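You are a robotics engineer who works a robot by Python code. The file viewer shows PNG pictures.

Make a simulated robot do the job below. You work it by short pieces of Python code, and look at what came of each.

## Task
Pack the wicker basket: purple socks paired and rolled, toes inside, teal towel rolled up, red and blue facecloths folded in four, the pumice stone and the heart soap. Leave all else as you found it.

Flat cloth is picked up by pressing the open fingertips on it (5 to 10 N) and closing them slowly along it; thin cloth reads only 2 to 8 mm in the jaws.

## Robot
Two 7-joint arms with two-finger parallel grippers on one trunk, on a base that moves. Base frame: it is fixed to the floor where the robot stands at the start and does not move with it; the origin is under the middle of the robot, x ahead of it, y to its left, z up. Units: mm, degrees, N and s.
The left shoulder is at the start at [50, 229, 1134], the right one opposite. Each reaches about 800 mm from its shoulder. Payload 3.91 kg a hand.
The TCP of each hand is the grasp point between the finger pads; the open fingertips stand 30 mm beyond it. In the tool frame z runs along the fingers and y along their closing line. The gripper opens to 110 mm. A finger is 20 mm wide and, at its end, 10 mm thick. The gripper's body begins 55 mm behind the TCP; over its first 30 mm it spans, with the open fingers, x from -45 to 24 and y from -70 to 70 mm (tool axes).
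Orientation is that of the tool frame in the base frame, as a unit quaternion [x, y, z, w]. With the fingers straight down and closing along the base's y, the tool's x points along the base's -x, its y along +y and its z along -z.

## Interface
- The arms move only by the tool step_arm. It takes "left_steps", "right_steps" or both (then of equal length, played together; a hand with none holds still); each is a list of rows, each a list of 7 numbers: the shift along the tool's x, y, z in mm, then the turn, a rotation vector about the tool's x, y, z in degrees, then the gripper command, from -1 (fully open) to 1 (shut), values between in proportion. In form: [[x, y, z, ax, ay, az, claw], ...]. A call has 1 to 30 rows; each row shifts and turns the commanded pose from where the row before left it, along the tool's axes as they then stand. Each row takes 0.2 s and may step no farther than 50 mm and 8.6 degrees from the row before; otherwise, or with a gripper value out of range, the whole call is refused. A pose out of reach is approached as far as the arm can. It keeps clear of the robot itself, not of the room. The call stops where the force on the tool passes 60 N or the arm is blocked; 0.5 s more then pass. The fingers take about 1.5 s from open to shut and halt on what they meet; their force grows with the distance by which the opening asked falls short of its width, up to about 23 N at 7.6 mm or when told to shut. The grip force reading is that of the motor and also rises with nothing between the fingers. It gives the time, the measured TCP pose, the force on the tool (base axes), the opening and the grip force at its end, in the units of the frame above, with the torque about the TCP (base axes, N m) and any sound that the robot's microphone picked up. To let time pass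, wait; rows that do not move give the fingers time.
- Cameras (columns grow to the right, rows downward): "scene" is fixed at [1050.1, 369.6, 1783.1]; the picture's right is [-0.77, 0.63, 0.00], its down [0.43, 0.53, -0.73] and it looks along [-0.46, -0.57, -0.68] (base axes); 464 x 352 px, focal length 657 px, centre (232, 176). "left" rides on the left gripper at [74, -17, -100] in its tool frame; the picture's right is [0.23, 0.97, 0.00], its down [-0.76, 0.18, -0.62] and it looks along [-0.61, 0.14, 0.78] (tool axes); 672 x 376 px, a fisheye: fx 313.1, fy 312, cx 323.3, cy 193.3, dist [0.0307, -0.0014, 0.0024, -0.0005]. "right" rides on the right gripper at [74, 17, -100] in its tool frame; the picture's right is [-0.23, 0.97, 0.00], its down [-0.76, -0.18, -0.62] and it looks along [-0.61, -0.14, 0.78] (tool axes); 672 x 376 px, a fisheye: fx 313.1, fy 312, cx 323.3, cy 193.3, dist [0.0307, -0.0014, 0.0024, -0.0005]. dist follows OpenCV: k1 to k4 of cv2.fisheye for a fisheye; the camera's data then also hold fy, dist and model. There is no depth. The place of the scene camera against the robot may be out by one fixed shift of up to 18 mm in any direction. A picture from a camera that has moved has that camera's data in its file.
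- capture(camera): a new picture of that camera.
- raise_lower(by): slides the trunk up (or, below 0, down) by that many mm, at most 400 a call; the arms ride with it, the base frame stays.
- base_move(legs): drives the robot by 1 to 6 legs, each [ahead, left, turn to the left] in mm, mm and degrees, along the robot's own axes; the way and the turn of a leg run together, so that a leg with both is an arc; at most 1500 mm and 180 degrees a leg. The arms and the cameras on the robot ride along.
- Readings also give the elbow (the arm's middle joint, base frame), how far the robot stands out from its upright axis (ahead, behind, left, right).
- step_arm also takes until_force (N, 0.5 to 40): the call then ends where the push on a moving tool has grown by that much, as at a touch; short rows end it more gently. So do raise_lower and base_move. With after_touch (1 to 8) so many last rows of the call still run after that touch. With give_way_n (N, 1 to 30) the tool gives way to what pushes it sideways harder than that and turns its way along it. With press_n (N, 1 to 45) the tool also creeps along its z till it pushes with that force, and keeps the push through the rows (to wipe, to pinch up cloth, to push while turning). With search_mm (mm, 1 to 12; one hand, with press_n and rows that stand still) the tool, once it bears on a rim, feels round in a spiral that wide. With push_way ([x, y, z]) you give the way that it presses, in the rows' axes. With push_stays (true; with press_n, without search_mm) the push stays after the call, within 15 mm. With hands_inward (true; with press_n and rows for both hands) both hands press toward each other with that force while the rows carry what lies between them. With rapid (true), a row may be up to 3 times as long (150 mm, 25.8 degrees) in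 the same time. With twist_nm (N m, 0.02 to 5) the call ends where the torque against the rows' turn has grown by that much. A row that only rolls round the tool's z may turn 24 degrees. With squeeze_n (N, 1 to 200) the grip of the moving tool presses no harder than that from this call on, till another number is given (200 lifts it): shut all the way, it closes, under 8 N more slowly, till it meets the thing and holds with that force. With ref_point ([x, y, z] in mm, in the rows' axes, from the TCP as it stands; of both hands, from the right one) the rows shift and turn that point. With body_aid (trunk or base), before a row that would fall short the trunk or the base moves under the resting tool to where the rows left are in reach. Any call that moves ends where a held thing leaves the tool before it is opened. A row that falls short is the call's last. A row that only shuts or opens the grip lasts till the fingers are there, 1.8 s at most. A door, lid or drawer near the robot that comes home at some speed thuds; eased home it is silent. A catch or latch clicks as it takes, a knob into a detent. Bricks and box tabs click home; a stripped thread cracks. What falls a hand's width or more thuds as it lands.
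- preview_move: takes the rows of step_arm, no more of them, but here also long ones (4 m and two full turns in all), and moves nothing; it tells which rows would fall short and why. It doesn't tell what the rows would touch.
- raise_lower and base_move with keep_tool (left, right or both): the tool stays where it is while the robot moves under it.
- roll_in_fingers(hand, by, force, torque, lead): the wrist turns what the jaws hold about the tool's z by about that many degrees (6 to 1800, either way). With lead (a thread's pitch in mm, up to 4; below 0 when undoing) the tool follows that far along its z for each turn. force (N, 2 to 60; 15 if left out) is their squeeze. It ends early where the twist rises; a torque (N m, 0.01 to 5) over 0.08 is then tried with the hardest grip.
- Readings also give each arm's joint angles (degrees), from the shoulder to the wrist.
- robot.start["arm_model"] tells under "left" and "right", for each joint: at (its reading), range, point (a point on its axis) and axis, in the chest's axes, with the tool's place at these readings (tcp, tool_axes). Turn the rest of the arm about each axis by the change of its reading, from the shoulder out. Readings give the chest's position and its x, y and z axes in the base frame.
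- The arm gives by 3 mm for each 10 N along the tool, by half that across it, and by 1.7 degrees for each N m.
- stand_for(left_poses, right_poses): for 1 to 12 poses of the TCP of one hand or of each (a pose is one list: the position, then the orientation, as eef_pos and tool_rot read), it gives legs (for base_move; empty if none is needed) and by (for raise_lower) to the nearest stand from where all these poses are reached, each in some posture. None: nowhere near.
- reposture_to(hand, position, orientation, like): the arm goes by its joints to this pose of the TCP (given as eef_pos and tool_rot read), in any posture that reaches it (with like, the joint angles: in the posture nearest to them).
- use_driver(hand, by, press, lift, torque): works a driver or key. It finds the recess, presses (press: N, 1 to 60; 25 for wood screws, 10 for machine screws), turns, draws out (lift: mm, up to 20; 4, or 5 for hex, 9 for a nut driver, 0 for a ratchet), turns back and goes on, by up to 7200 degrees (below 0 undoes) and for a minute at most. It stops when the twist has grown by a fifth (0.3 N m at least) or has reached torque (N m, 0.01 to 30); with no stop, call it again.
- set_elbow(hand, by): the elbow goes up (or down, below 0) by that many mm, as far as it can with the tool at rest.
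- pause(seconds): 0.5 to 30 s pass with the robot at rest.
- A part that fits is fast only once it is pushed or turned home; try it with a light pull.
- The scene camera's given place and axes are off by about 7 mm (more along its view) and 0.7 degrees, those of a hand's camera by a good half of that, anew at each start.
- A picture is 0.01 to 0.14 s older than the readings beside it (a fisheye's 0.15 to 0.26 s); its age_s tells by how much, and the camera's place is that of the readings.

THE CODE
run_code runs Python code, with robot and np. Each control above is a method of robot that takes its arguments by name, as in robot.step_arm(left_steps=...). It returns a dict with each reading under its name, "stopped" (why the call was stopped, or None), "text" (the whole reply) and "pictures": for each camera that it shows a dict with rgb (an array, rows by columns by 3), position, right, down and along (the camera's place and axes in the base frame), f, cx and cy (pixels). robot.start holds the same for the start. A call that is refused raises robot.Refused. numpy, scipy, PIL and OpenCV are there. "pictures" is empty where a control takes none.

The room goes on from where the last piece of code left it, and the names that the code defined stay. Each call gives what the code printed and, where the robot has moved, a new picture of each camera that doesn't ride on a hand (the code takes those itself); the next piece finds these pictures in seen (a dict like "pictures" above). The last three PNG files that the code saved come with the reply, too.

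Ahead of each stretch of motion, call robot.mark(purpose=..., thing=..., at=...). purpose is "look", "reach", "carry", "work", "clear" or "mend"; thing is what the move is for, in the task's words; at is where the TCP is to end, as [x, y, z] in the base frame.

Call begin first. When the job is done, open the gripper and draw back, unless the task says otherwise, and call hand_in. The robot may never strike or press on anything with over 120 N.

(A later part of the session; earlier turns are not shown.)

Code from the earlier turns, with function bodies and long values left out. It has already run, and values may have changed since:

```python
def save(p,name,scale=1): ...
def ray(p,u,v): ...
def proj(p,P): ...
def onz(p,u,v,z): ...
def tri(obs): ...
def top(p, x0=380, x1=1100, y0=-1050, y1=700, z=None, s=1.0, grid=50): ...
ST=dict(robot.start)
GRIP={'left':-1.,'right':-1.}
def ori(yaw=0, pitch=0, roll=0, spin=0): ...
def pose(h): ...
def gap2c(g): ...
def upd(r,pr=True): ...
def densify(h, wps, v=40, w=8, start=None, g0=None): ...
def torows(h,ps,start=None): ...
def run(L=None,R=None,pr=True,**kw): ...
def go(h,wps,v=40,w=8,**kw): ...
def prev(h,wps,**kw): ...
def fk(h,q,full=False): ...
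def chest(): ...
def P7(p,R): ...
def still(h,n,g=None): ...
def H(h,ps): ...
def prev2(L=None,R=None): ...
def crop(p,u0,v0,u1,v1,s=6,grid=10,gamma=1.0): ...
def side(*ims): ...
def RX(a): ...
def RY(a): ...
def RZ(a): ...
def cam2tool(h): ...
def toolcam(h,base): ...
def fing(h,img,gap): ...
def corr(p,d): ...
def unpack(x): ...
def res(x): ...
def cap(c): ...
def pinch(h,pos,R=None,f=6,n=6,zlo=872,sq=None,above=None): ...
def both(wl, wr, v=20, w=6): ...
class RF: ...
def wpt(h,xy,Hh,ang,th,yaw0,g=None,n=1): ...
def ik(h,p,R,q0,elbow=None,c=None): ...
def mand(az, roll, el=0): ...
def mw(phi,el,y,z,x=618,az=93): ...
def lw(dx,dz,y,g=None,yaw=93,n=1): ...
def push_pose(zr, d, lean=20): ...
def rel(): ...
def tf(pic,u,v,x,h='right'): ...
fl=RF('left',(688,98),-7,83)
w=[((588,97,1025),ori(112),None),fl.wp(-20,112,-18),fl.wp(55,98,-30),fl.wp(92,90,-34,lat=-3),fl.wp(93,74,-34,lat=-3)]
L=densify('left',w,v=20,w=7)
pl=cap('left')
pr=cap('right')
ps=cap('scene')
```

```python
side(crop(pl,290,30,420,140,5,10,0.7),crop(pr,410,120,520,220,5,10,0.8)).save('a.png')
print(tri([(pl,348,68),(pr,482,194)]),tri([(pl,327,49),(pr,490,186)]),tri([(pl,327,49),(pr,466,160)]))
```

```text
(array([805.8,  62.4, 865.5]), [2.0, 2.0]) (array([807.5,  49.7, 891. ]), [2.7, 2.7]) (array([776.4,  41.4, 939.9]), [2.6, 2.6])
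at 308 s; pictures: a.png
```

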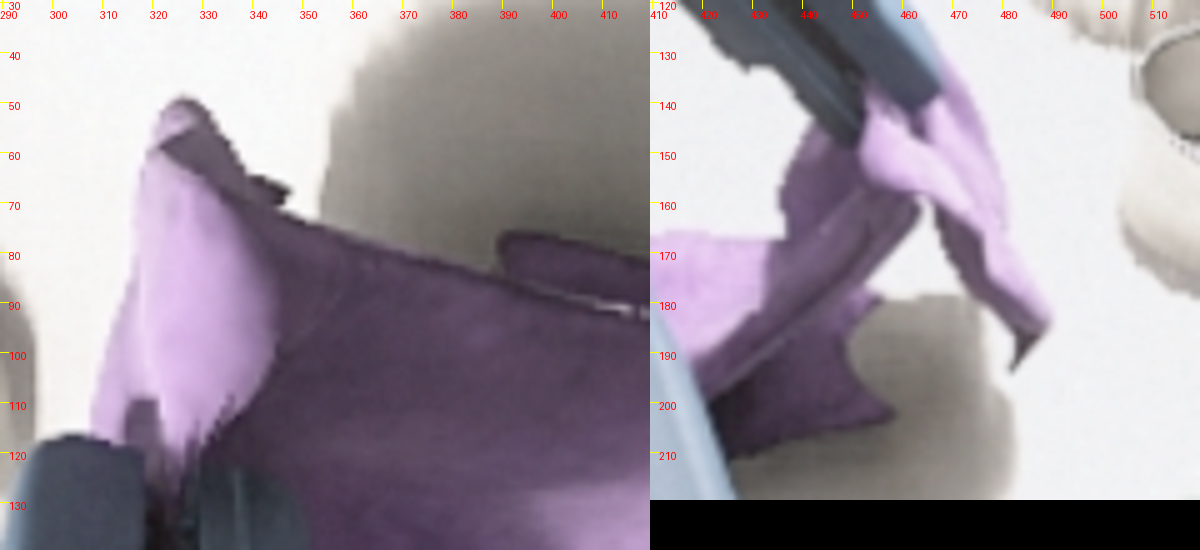

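```python
w=[fl.wp(72,72,-34,lat=0),fl.wp(56,52,-34,lat=1),fl.wp(36,28,-34,lat=2),fl.wp(23,14,-32,lat=2)]
L=densify('left',w,v=10,w=7)
robot.mark(purpose='carry',thing='purple socks',at=list(L[-1][0].round()))
if prev2(L): run(L=L)
pl=cap('left'); pr=cap('right'); ps=cap('scene')
save(pl,'l.png',2); save(pr,'r.png',2); side(top(pl,430,850,-100,250,z=859,s=2),top(pr,430,850,-100,250,z=859,s=2)).save('a.png')
```

```text
PREV every row is in reach
t 311.4 stopped None
  left [695.3  99.2 890.5] F [0.3, 0.0, 0.1] gap 3.2 gf 22.9 q [  95   27 -126  106 -135   53    6]
  right [ 685.6  -74.3 1050.3] F [-0.2, -0.9, -0.3] gap 33.4 gf 0.1 q [ 71  46 -86  86 -15  54 -95]
at 312 s; pictures: scene, l.png, r.png, a.png
```

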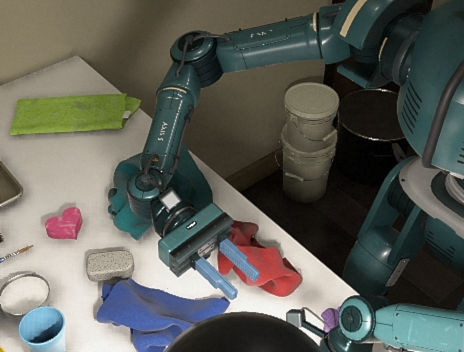

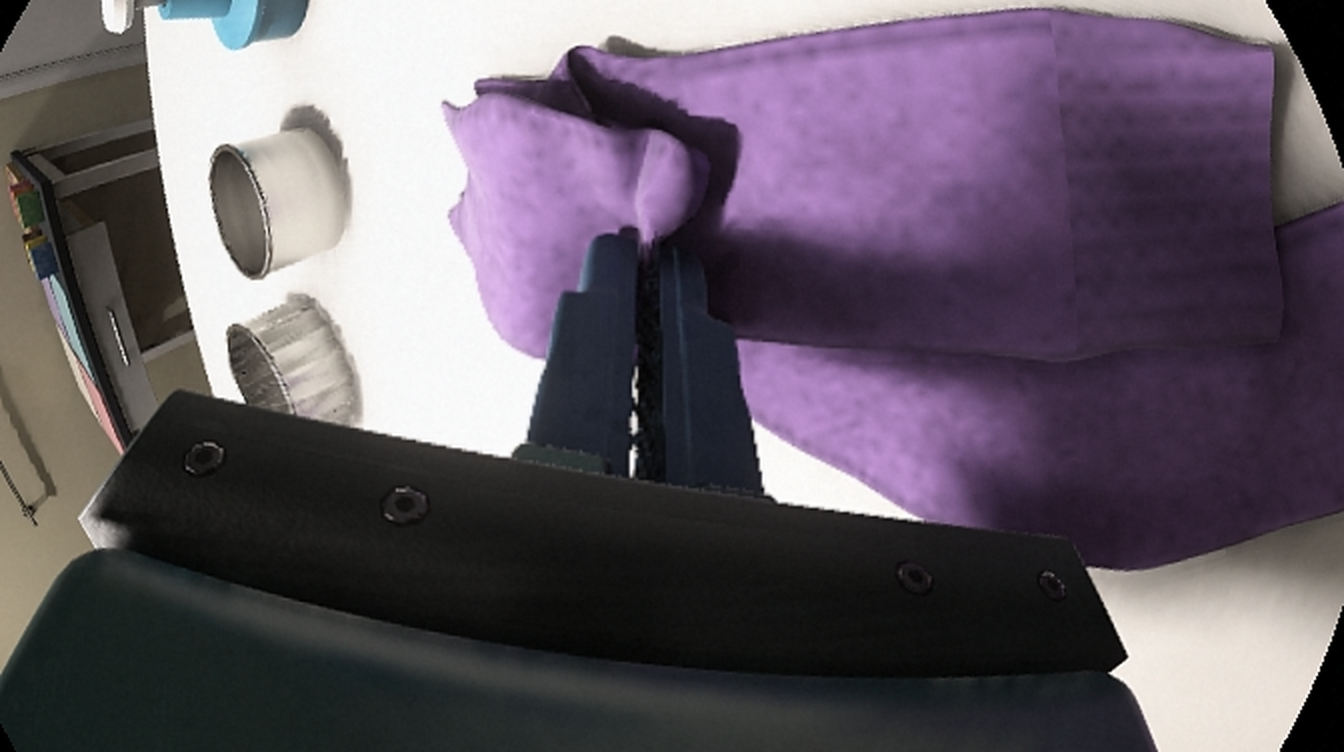

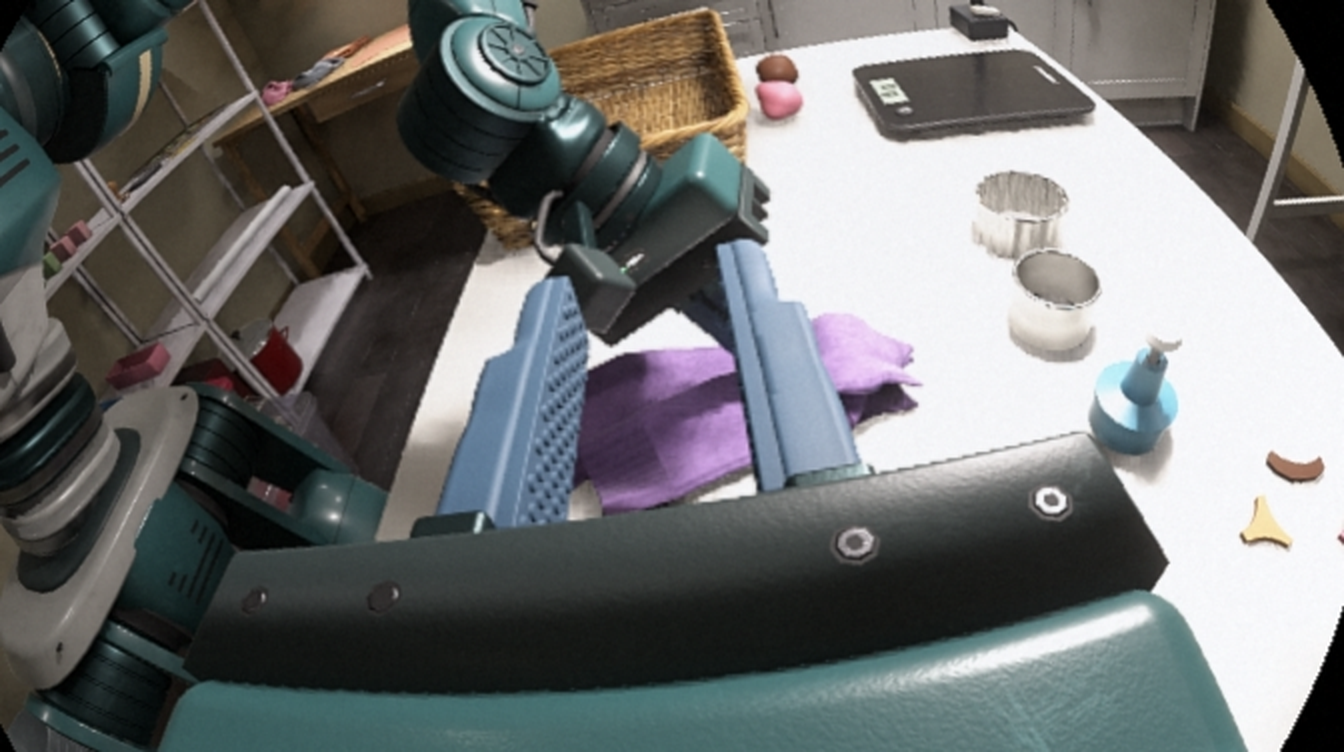

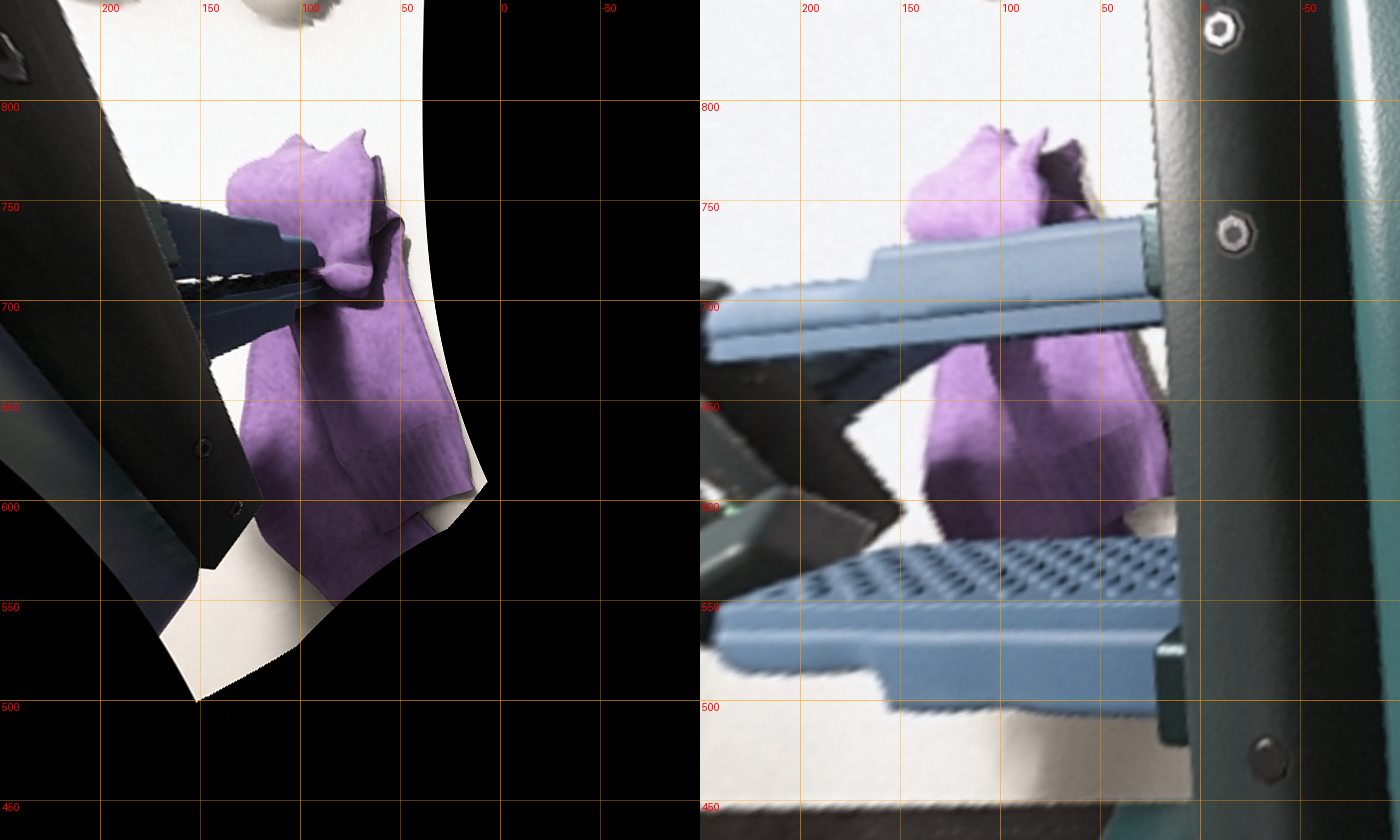

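```python
w=[fl.wp(23,20,-24,26,3,lat=2),fl.wp(15,55,-12,30,lat=0),((632,42,955),ori(108),36)]
L=densify('left',w,v=22,w=7)
robot.mark(purpose='reach',thing='purple socks',at=[632,42,955])
c=L[-1][0]+L[-1][1].apply([74,-17,-100]);print('left cam',c,'right tips',pose('right')[0]+30*pose('right')[1].apply([0,0,1]))
print([np.round(a+b.apply([85,-17,-100])) for a,b,_ in L])
```

```text
left cam [ 671.03521836  -23.1248933  1055.        ] right tips [ 682.89979828  -44.7274599  1046.03692805]
[array([652.,  19., 988.]), array([658.,  18., 992.]), array([664.,  17., 996.]), array([ 673.,   15., 1017.]), array([ 682.,   13., 1036.]), array([ 6.810e+02, -1.000e+00,  1.042e+03]), array([ 679.,  -13., 1047.]), array([ 677.,  -24., 1051.]), array([ 674.,  -34., 1055.])]
at 312 s; pictures: none, as the robot has not moved
```

```python
pR,RR=pose('right')
Rr=densify('right',[(pR+[0,-75,5],None,None,5)],v=22)
if prev2(L,Rr): run(L=L,R=Rr)
pl=cap('left'); pr=cap('right'); ps=cap('scene')
save(pl,'l.png',2); save(pr,'r.png',2); side(top(pl,430,850,-100,250,z=859,s=2),top(pr,430,850,-100,250,z=859,s=2)).save('a.png')
```

```text
PREV every row is in reach
t 313.7 stopped None
  left [631.2  42.  954.2] F [0.4, 0.4, -0.1] gap 36.1 gf 0.0 q [ 102   18 -116   98  -82   66    4]
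  right [ 685.4 -149.6 1055.4] F [-0.5, -1.4, -0.3] gap 33.4 gf 0.0 q [ 70  53 -84  83 -14  64 -96]
at 314 s; pictures: scene, l.png, r.png, a.png
```

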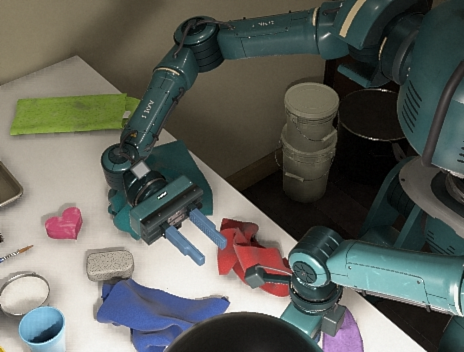

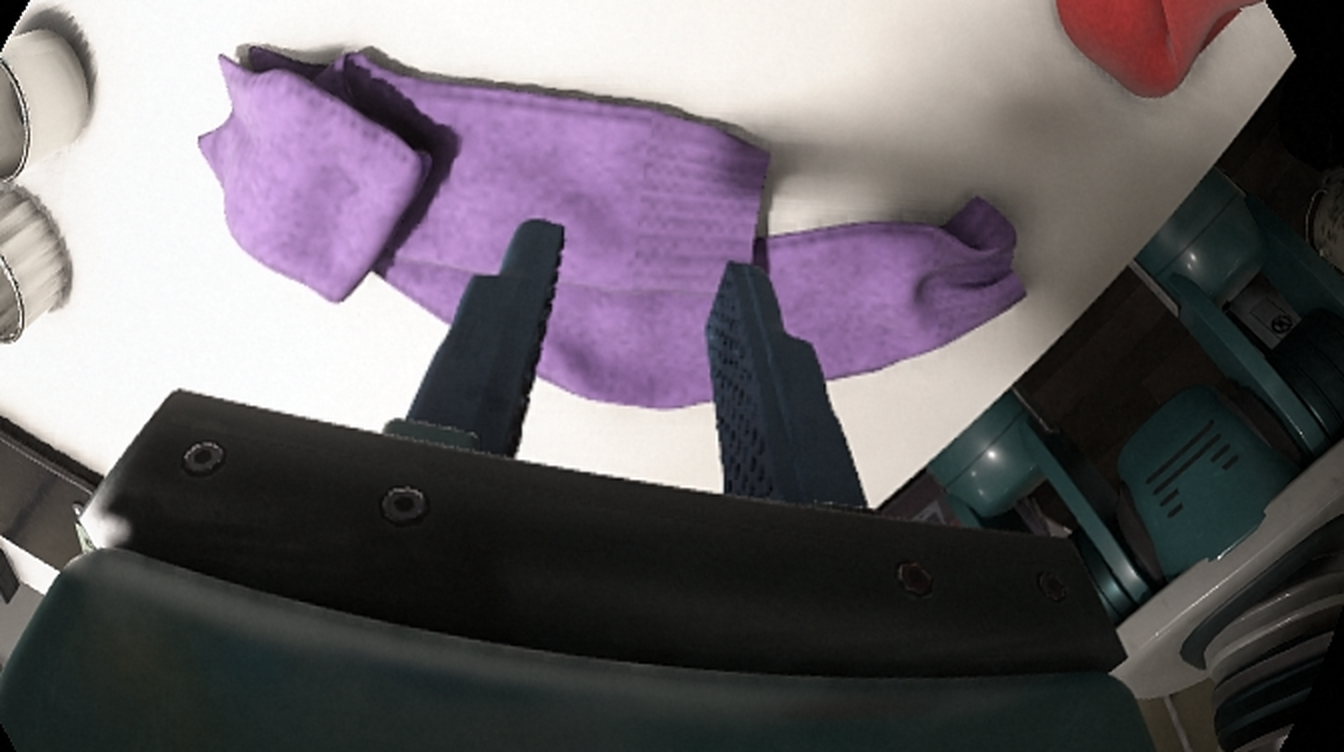

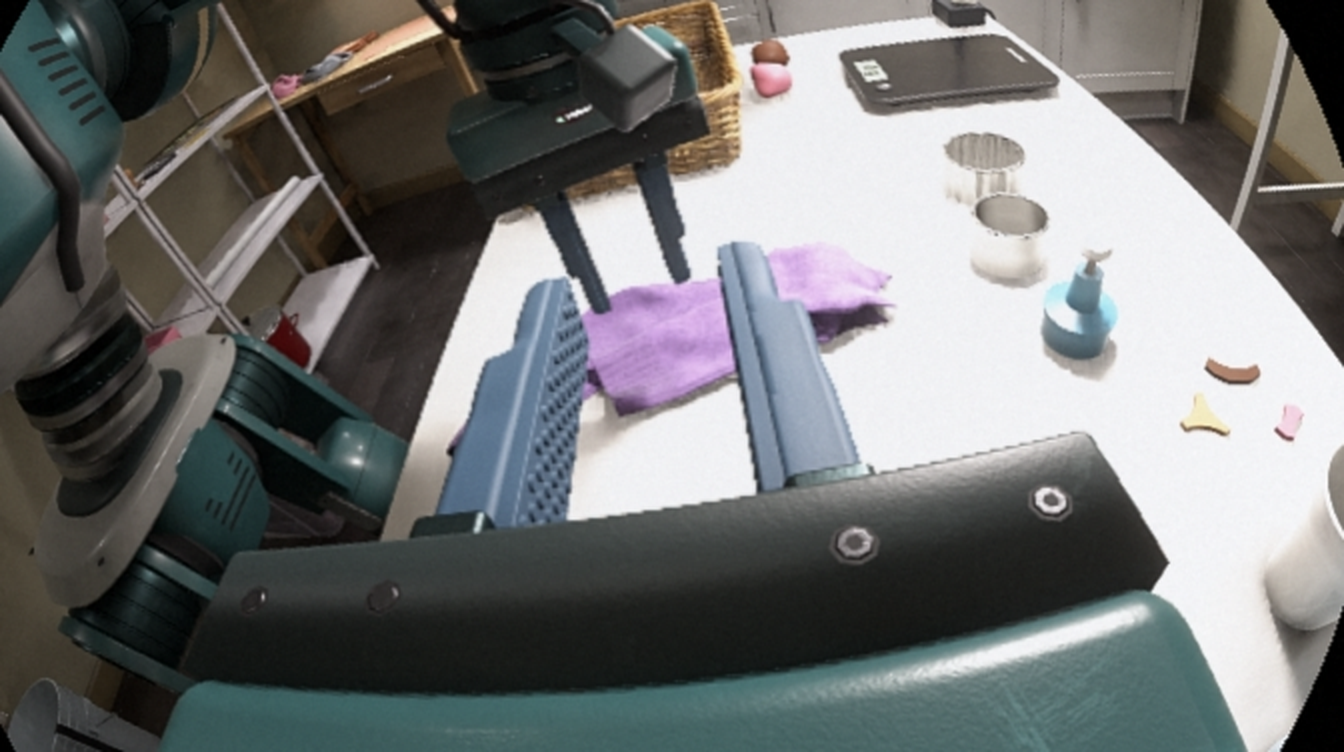

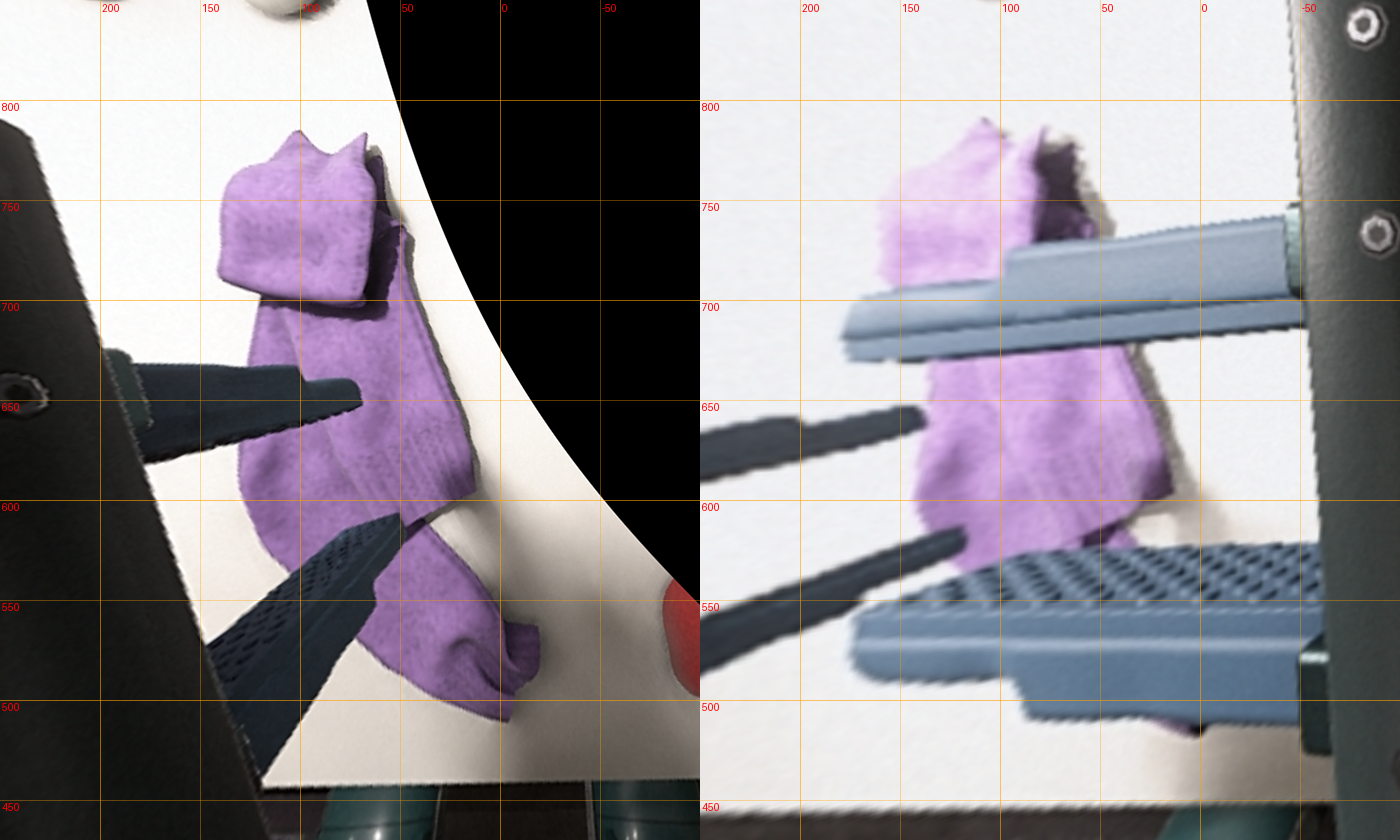

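```python
Rp=ori(110)
robot.mark(purpose='reach',thing='purple socks',at=[619,35,881])
go('left',[((619,35.5,895),Rp,36)],v=25,pr=False)
r=pinch('left',(619,35.5),Rp,f=6,n=5,zlo=872)
robot.mark(purpose='work',thing='purple socks',at=[512,-6,900])
L=densify('left',[((616,35,897),Rp,0,2),((570,22,902),ori(122),0),((515,-4,902),ori(134),0)],v=14,w=5)
if ST['left_finger_gap']>1.5 and prev2(L): run(L=L)
pl=cap('left'); pr=cap('right'); ps=cap('scene')
save(pl,'l.png',2); save(pr,'r.png',2); side(top(pl,430,850,-100,250,z=859,s=2),top(pr,430,850,-100,250,z=859,s=2)).save('a.png')
```

```text
t 323.6 stopped None
  left [619.5  35.  882.2] F [0.2, 0.9, 4.7] gap 7.4 gf 2.6 q [  94   14 -121   95  -88   60    9]
  right [ 685.1 -149.5 1055.6] F [-0.4, -1.4, -0.5] gap 33.4 gf 0.0 q [ 70  53 -84  83 -14  64 -96]
PREV every row is in reach
t 326.3 stopped None
  left [514.9  -4.2 900.1] F [0.5, 0.3, -0.4] gap 3.5 gf 22.2 q [  97    8 -120  112  -94   60   58]
  right [ 685.5 -149.5 1055.3] F [-0.5, -1.1, -0.5] gap 33.4 gf 0.1 q [ 70  53 -84  83 -14  64 -96]
at 326 s; pictures: scene, l.png, r.png, a.png
```

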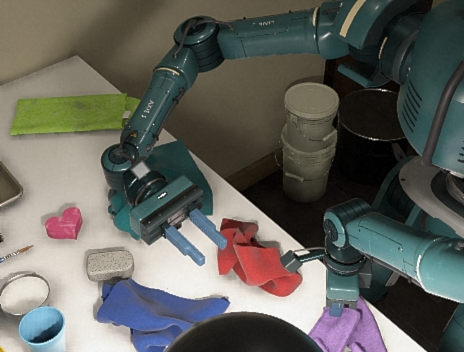

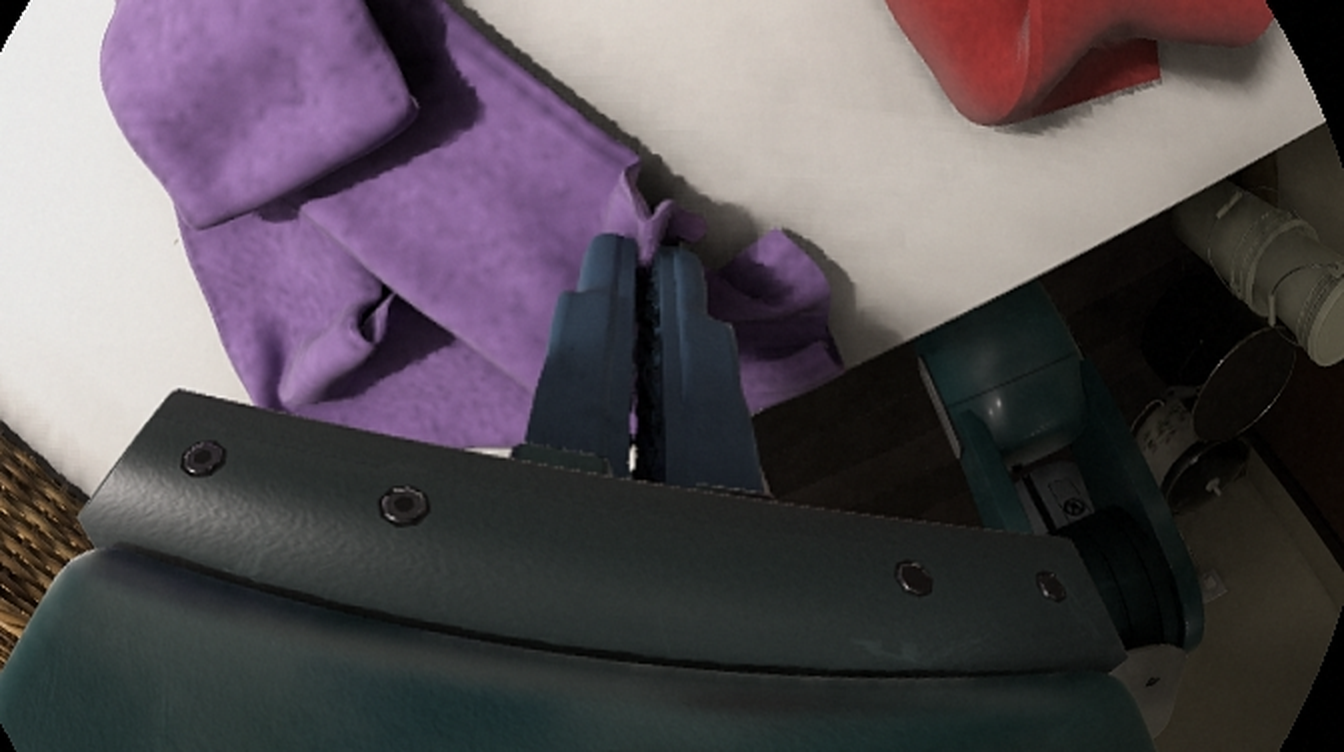

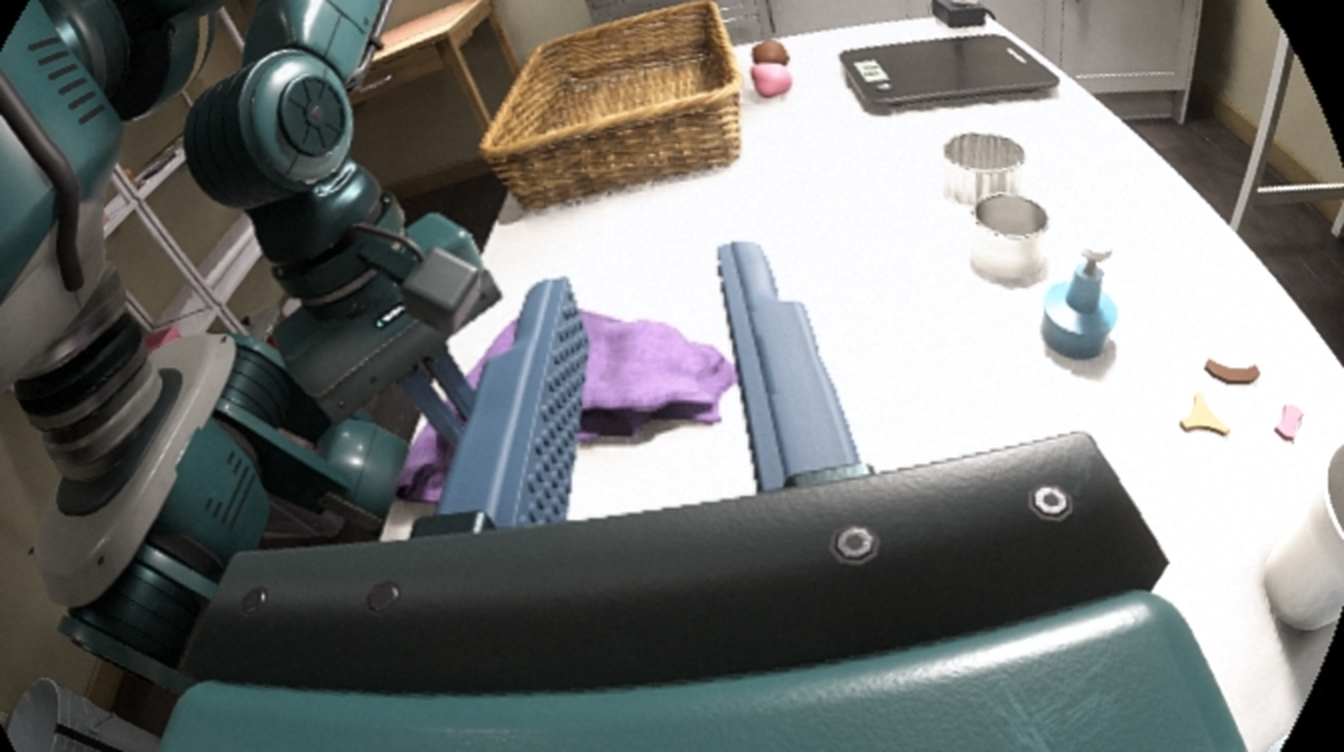

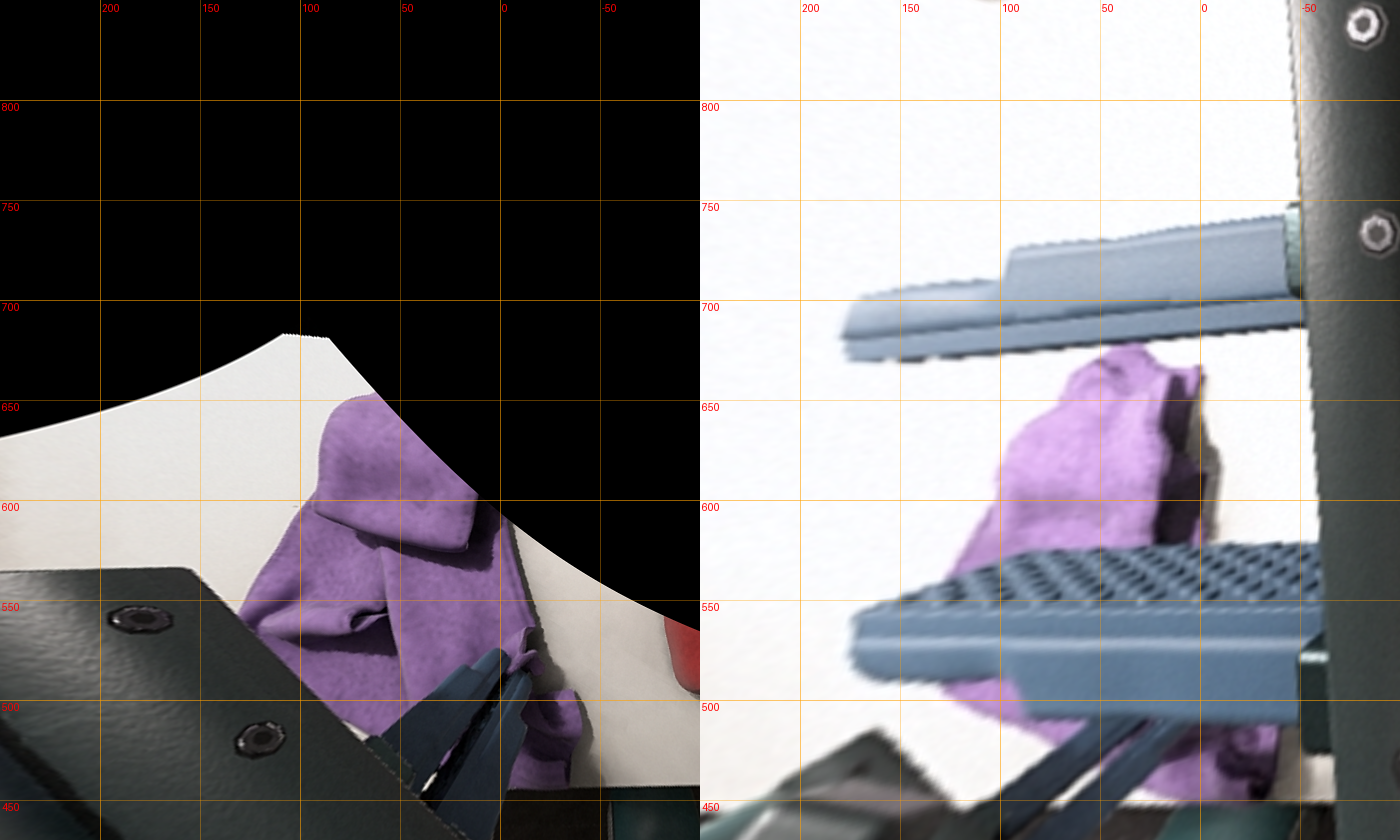

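```python
Rq=mand(105,0,-50)
def tcp_for(C,Rq): return np.array(C,float)-Rq.apply([-10,0,30])
T0=tcp_for((652,22,905),Rq)
Rr=densify('right',[((700,-90,1010),mand(100,0,-25),20),(T0,Rq,1)],v=25,w=6)
pL,RL=pose('left')
L=densify('left',[(pL+[-4,0,22],None,0,4)],v=20)
print(T0,[np.round(a+b.apply([85,17,-100])) for a,b,_ in Rr[-3:]],[np.round(a+b.apply([24,70*s,-85])) for a,b,_ in Rr[-1:] for s in (-1,1)],np.round(L[-1][0]+RL.apply([85,-17,-100])))
robot.mark(purpose='reach',thing='purple socks',at=list(tcp_for((652,22,860),Rq).round()))
if prev2(L,Rr): run(L=L,R=Rr)
pl=cap('left'); pr=cap('right'); ps=cap('scene')
save(pr,'r.png',2); side(top(pl,430,850,-100,250,z=859,s=2),top(pr,430,850,-100,250,z=865,s=2)).save('a.png')
```

```text
[655.00830135  10.77286653 934.40920939] [array([ 690.,  -37., 1090.]), array([ 681.,  -10., 1078.]), array([ 671.,   16., 1066.])] [array([ 597.,  -42., 1015.]), array([ 732.,   -6., 1015.])] [ 583.  -53. 1022.]
PREV every row is in reach
t 328.9 stopped None
  left [511.1  -4.  922.1] F [0.2, 0.1, -0.5] gap 3.5 gf 22.6 q [ 100    9 -117  114  -91   62   58]
  right [655.   10.7 934.4] F [-0.1, -0.3, -0.1] gap 0.0 gf 18.3 q [  88   25 -111   86  -51   44  -66]
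at 329 s; pictures: scene, r.png, a.png
```

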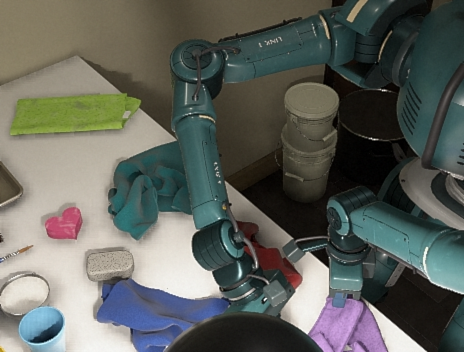

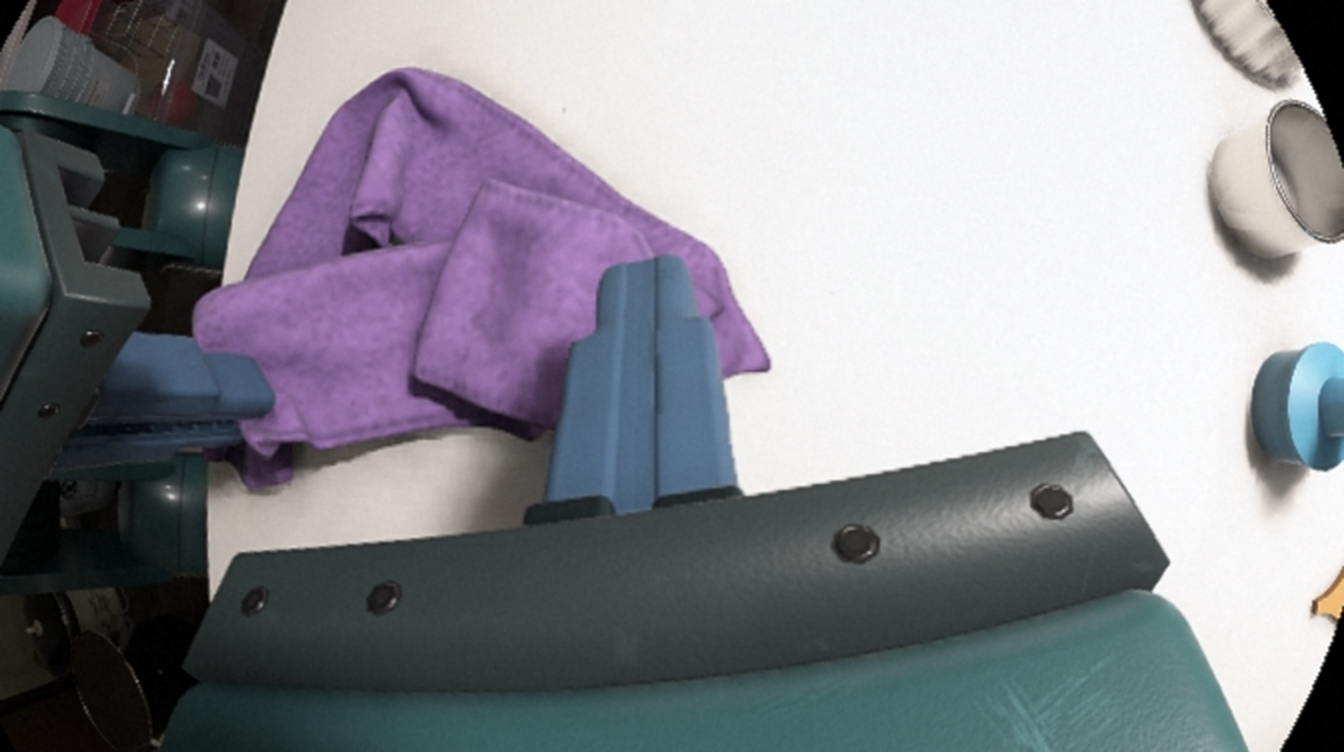

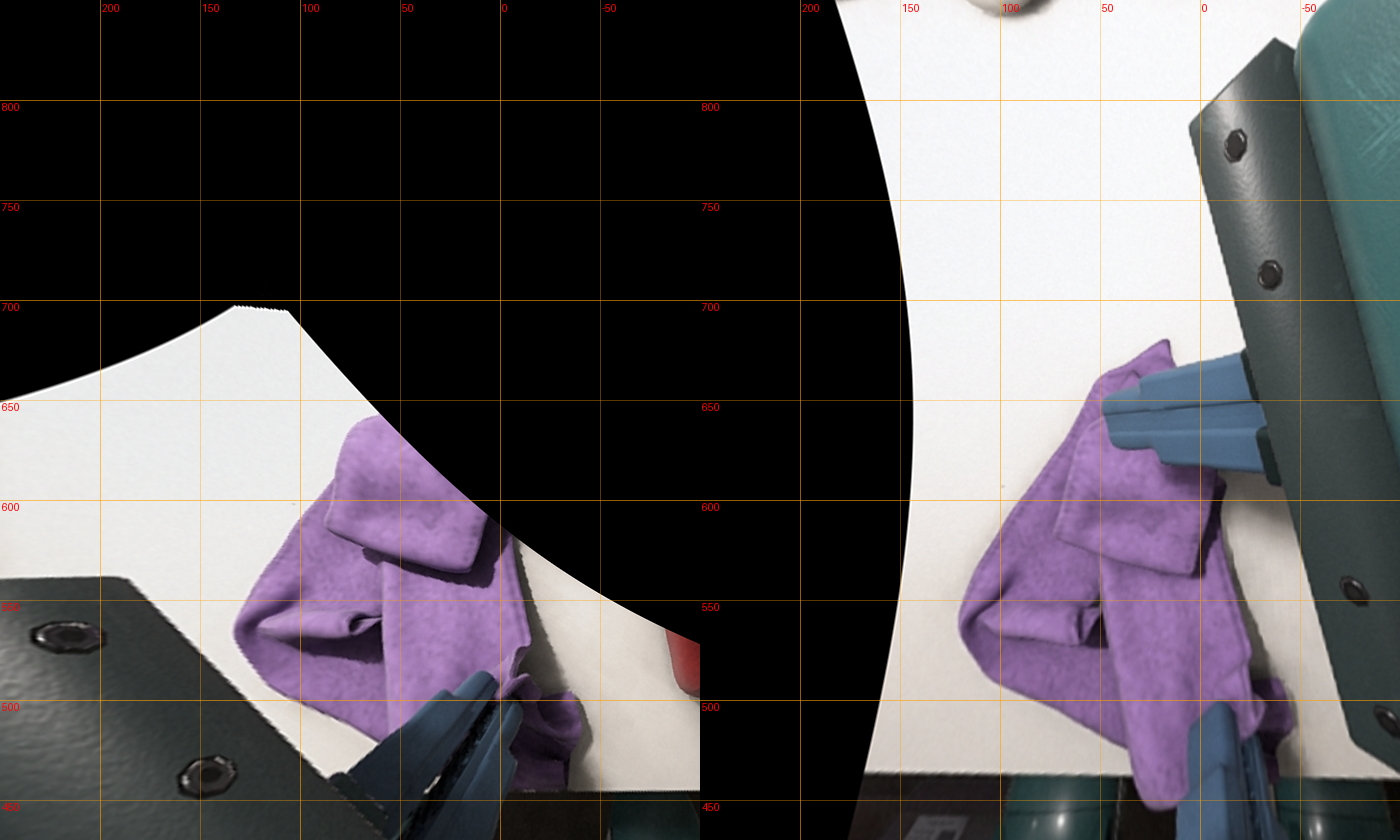

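```python
pL,RL=pose('left')
robot.mark(purpose='work',thing='purple socks',at=list(tcp_for((722,36,860),Rq).round()))
run(L=densify('left',[(pL,ori(106),0)],w=7),R=densify('right',[(tcp_for((645,21,893),Rq),Rq,1,4)]),pr=False)
go('right',[(tcp_for((637,21,872),Rq),Rq,1),(tcp_for((637,21,850),Rq),Rq,1)],v=5,until_force=3)
pR,RR=pose('right');print('contact',pR+RR.apply([-10,0,30]))
Rr=[(pR,Rq,GRIP['right'])]*2+densify('right',[(pR+[84,15,0],Rq,1)],v=8)
run(R=Rr,press_n=4,push_way=list(Rq.inv().apply([0,0,-1.])))
pl=cap('left'); pr=cap('right'); ps=cap('scene')
save(pr,'r.png',2); side(top(pl,430,850,-100,250,z=859,s=2),top(pr,430,850,-100,250,z=860,s=2)).save('a.png')
```

```text
t 332.8 stopped stopped in row 10 (right hand): the force on the tool changed by as much as was asked; the commanded pose now lies on the row's line, as far along as the tool got
  left [510.8  -3.8 921.6] F [0.2, 0.2, -0.1] gap 3.2 gf 22.3 q [ 100    9 -118  114  -91   62   29]
  right [640.5  10.3 888.1] F [0.0, -0.5, 1.8] gap 0.0 gf 18.2 q [  83   24 -112   85  -54   40  -68]
contact [637.48948067  21.59292291 858.71621764]
t 335.8 stopped None
  left [510.7  -3.8 921.8] F [0.4, 0.1, -0.2] gap 3.2 gf 22.4 q [ 100    9 -118  114  -91   62   29]
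  right [723.8  24.3 889.6] F [-1.4, -0.2, 4.5] gap 0.0 gf 18.4 q [  78   13 -104   57  -48   55  -80]
at 336 s; pictures: scene, r.png, a.png
```

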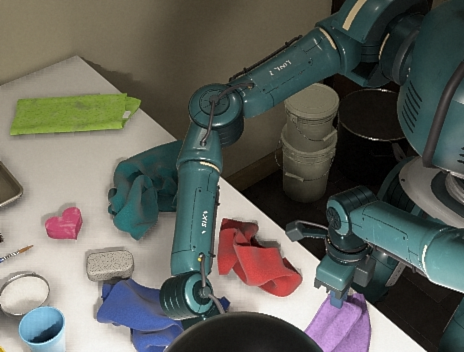

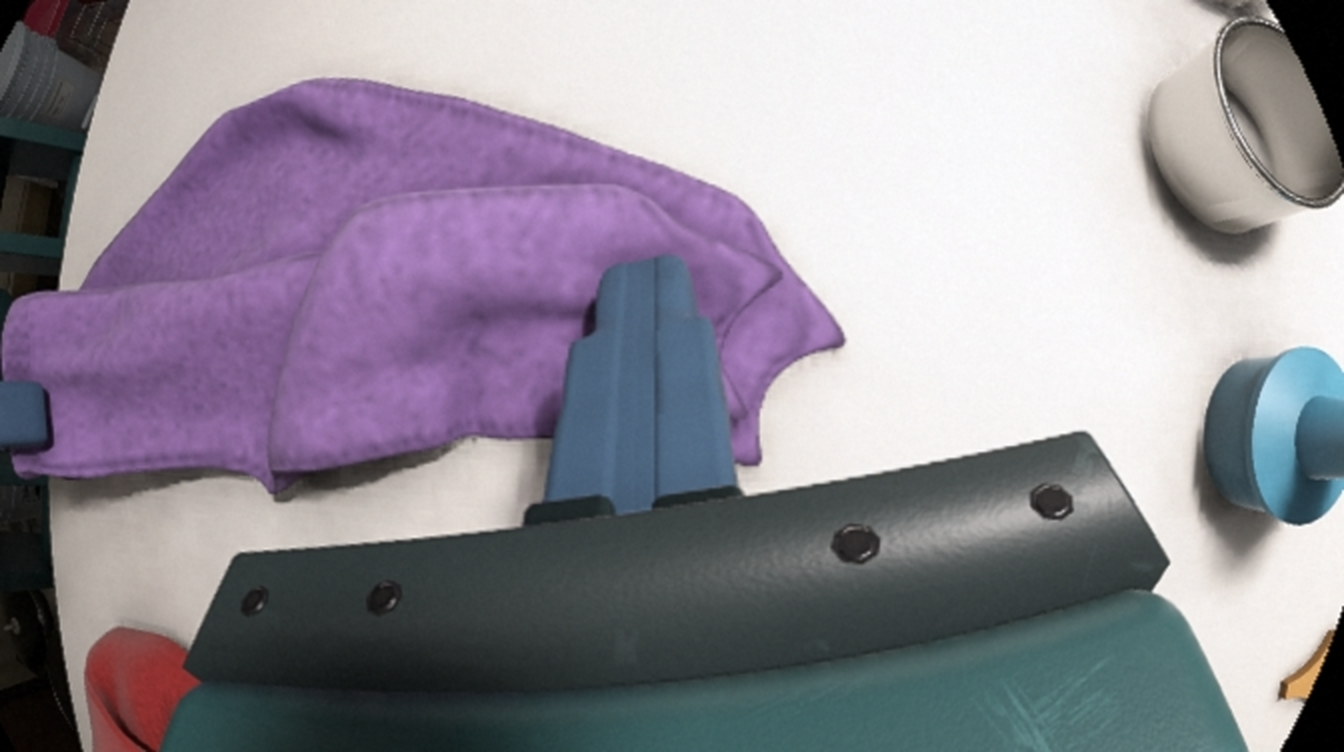

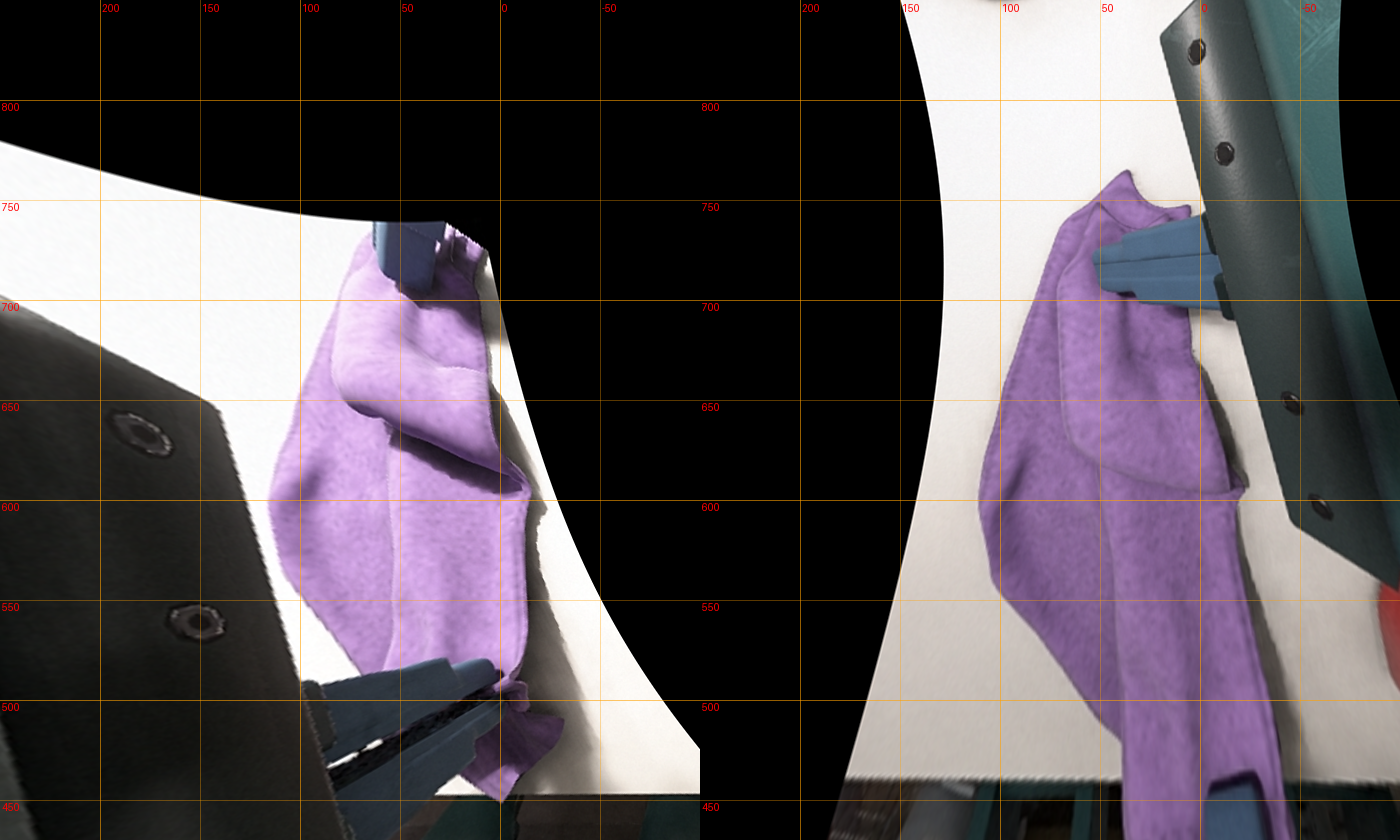

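```python
robot.mark(purpose='work',thing='purple socks',at=[492,18,900])
L=densify('left',[((512,40,945),ori(96),0),((506,88,925),ori(85),0),((497,66,906),ori(106),0),((492,20,900),ori(128),0),((492,20,903),ori(128),30,3)],v=18,w=7)
pR,RR=pose('right')
if prev2(L):
    run(L=L,pr=False)
    Rr=densify('right',[(pR+[3,-8,30],Rq,1,2),((700,-110,1020),mand(98,0,-22),20),((680,-150,1075),mand(93,0,-6),34)],v=28,w=6)
    L=densify('left',[((500,22,955),ori(125),36,4),((600,60,985),ori(102),50,5),((738,42,950),ori(82),56,6)],v=30,w=7)
    robot.mark(purpose='reach',thing='purple socks',at=[745,38,881])
    d=[min(np.linalg.norm(a[0]+a[1].apply(u)-b[0]-b[1].apply(v)) for u in ([85,-17,-100],[0,70,-70],[0,-70,-70]) for v in ([0,0,30],[0,70,-70],[0,-70,-70],[85,17,-100])) for a,b in zip(L,Rr+[Rr[-1]]*30)]
    print(np.round(d))
    if min(d)>60 and prev2(L,Rr): run(L=L,R=Rr)
pl=cap('left'); pr=cap('right'); ps=cap('scene')
save(pl,'l.png',2); side(top(pl,430,850,-100,250,z=859,s=2),top(pr,430,850,-100,250,z=860,s=2)).save('a.png')
```

```text
PREV every row is in reach
[126. 125. 123. 126. 124. 130. 130. 118. 109.  93.  91.  88.  88.  93.
 102.]
PREV every row is in reach
t 348.4 stopped None
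  left [738.3  43.3 948.1] F [0.2, 0.2, -0.2] gap 57.0 gf 0.1 q [  93   11 -109   67  -80   74  -43]
  right [ 678.9 -149.  1074. ] F [-0.1, -1.1, -0.5] gap 34.3 gf 0.0 q [ 67  56 -78  88 -15  61 -96]
at 348 s; pictures: scene, l.png, a.png
```

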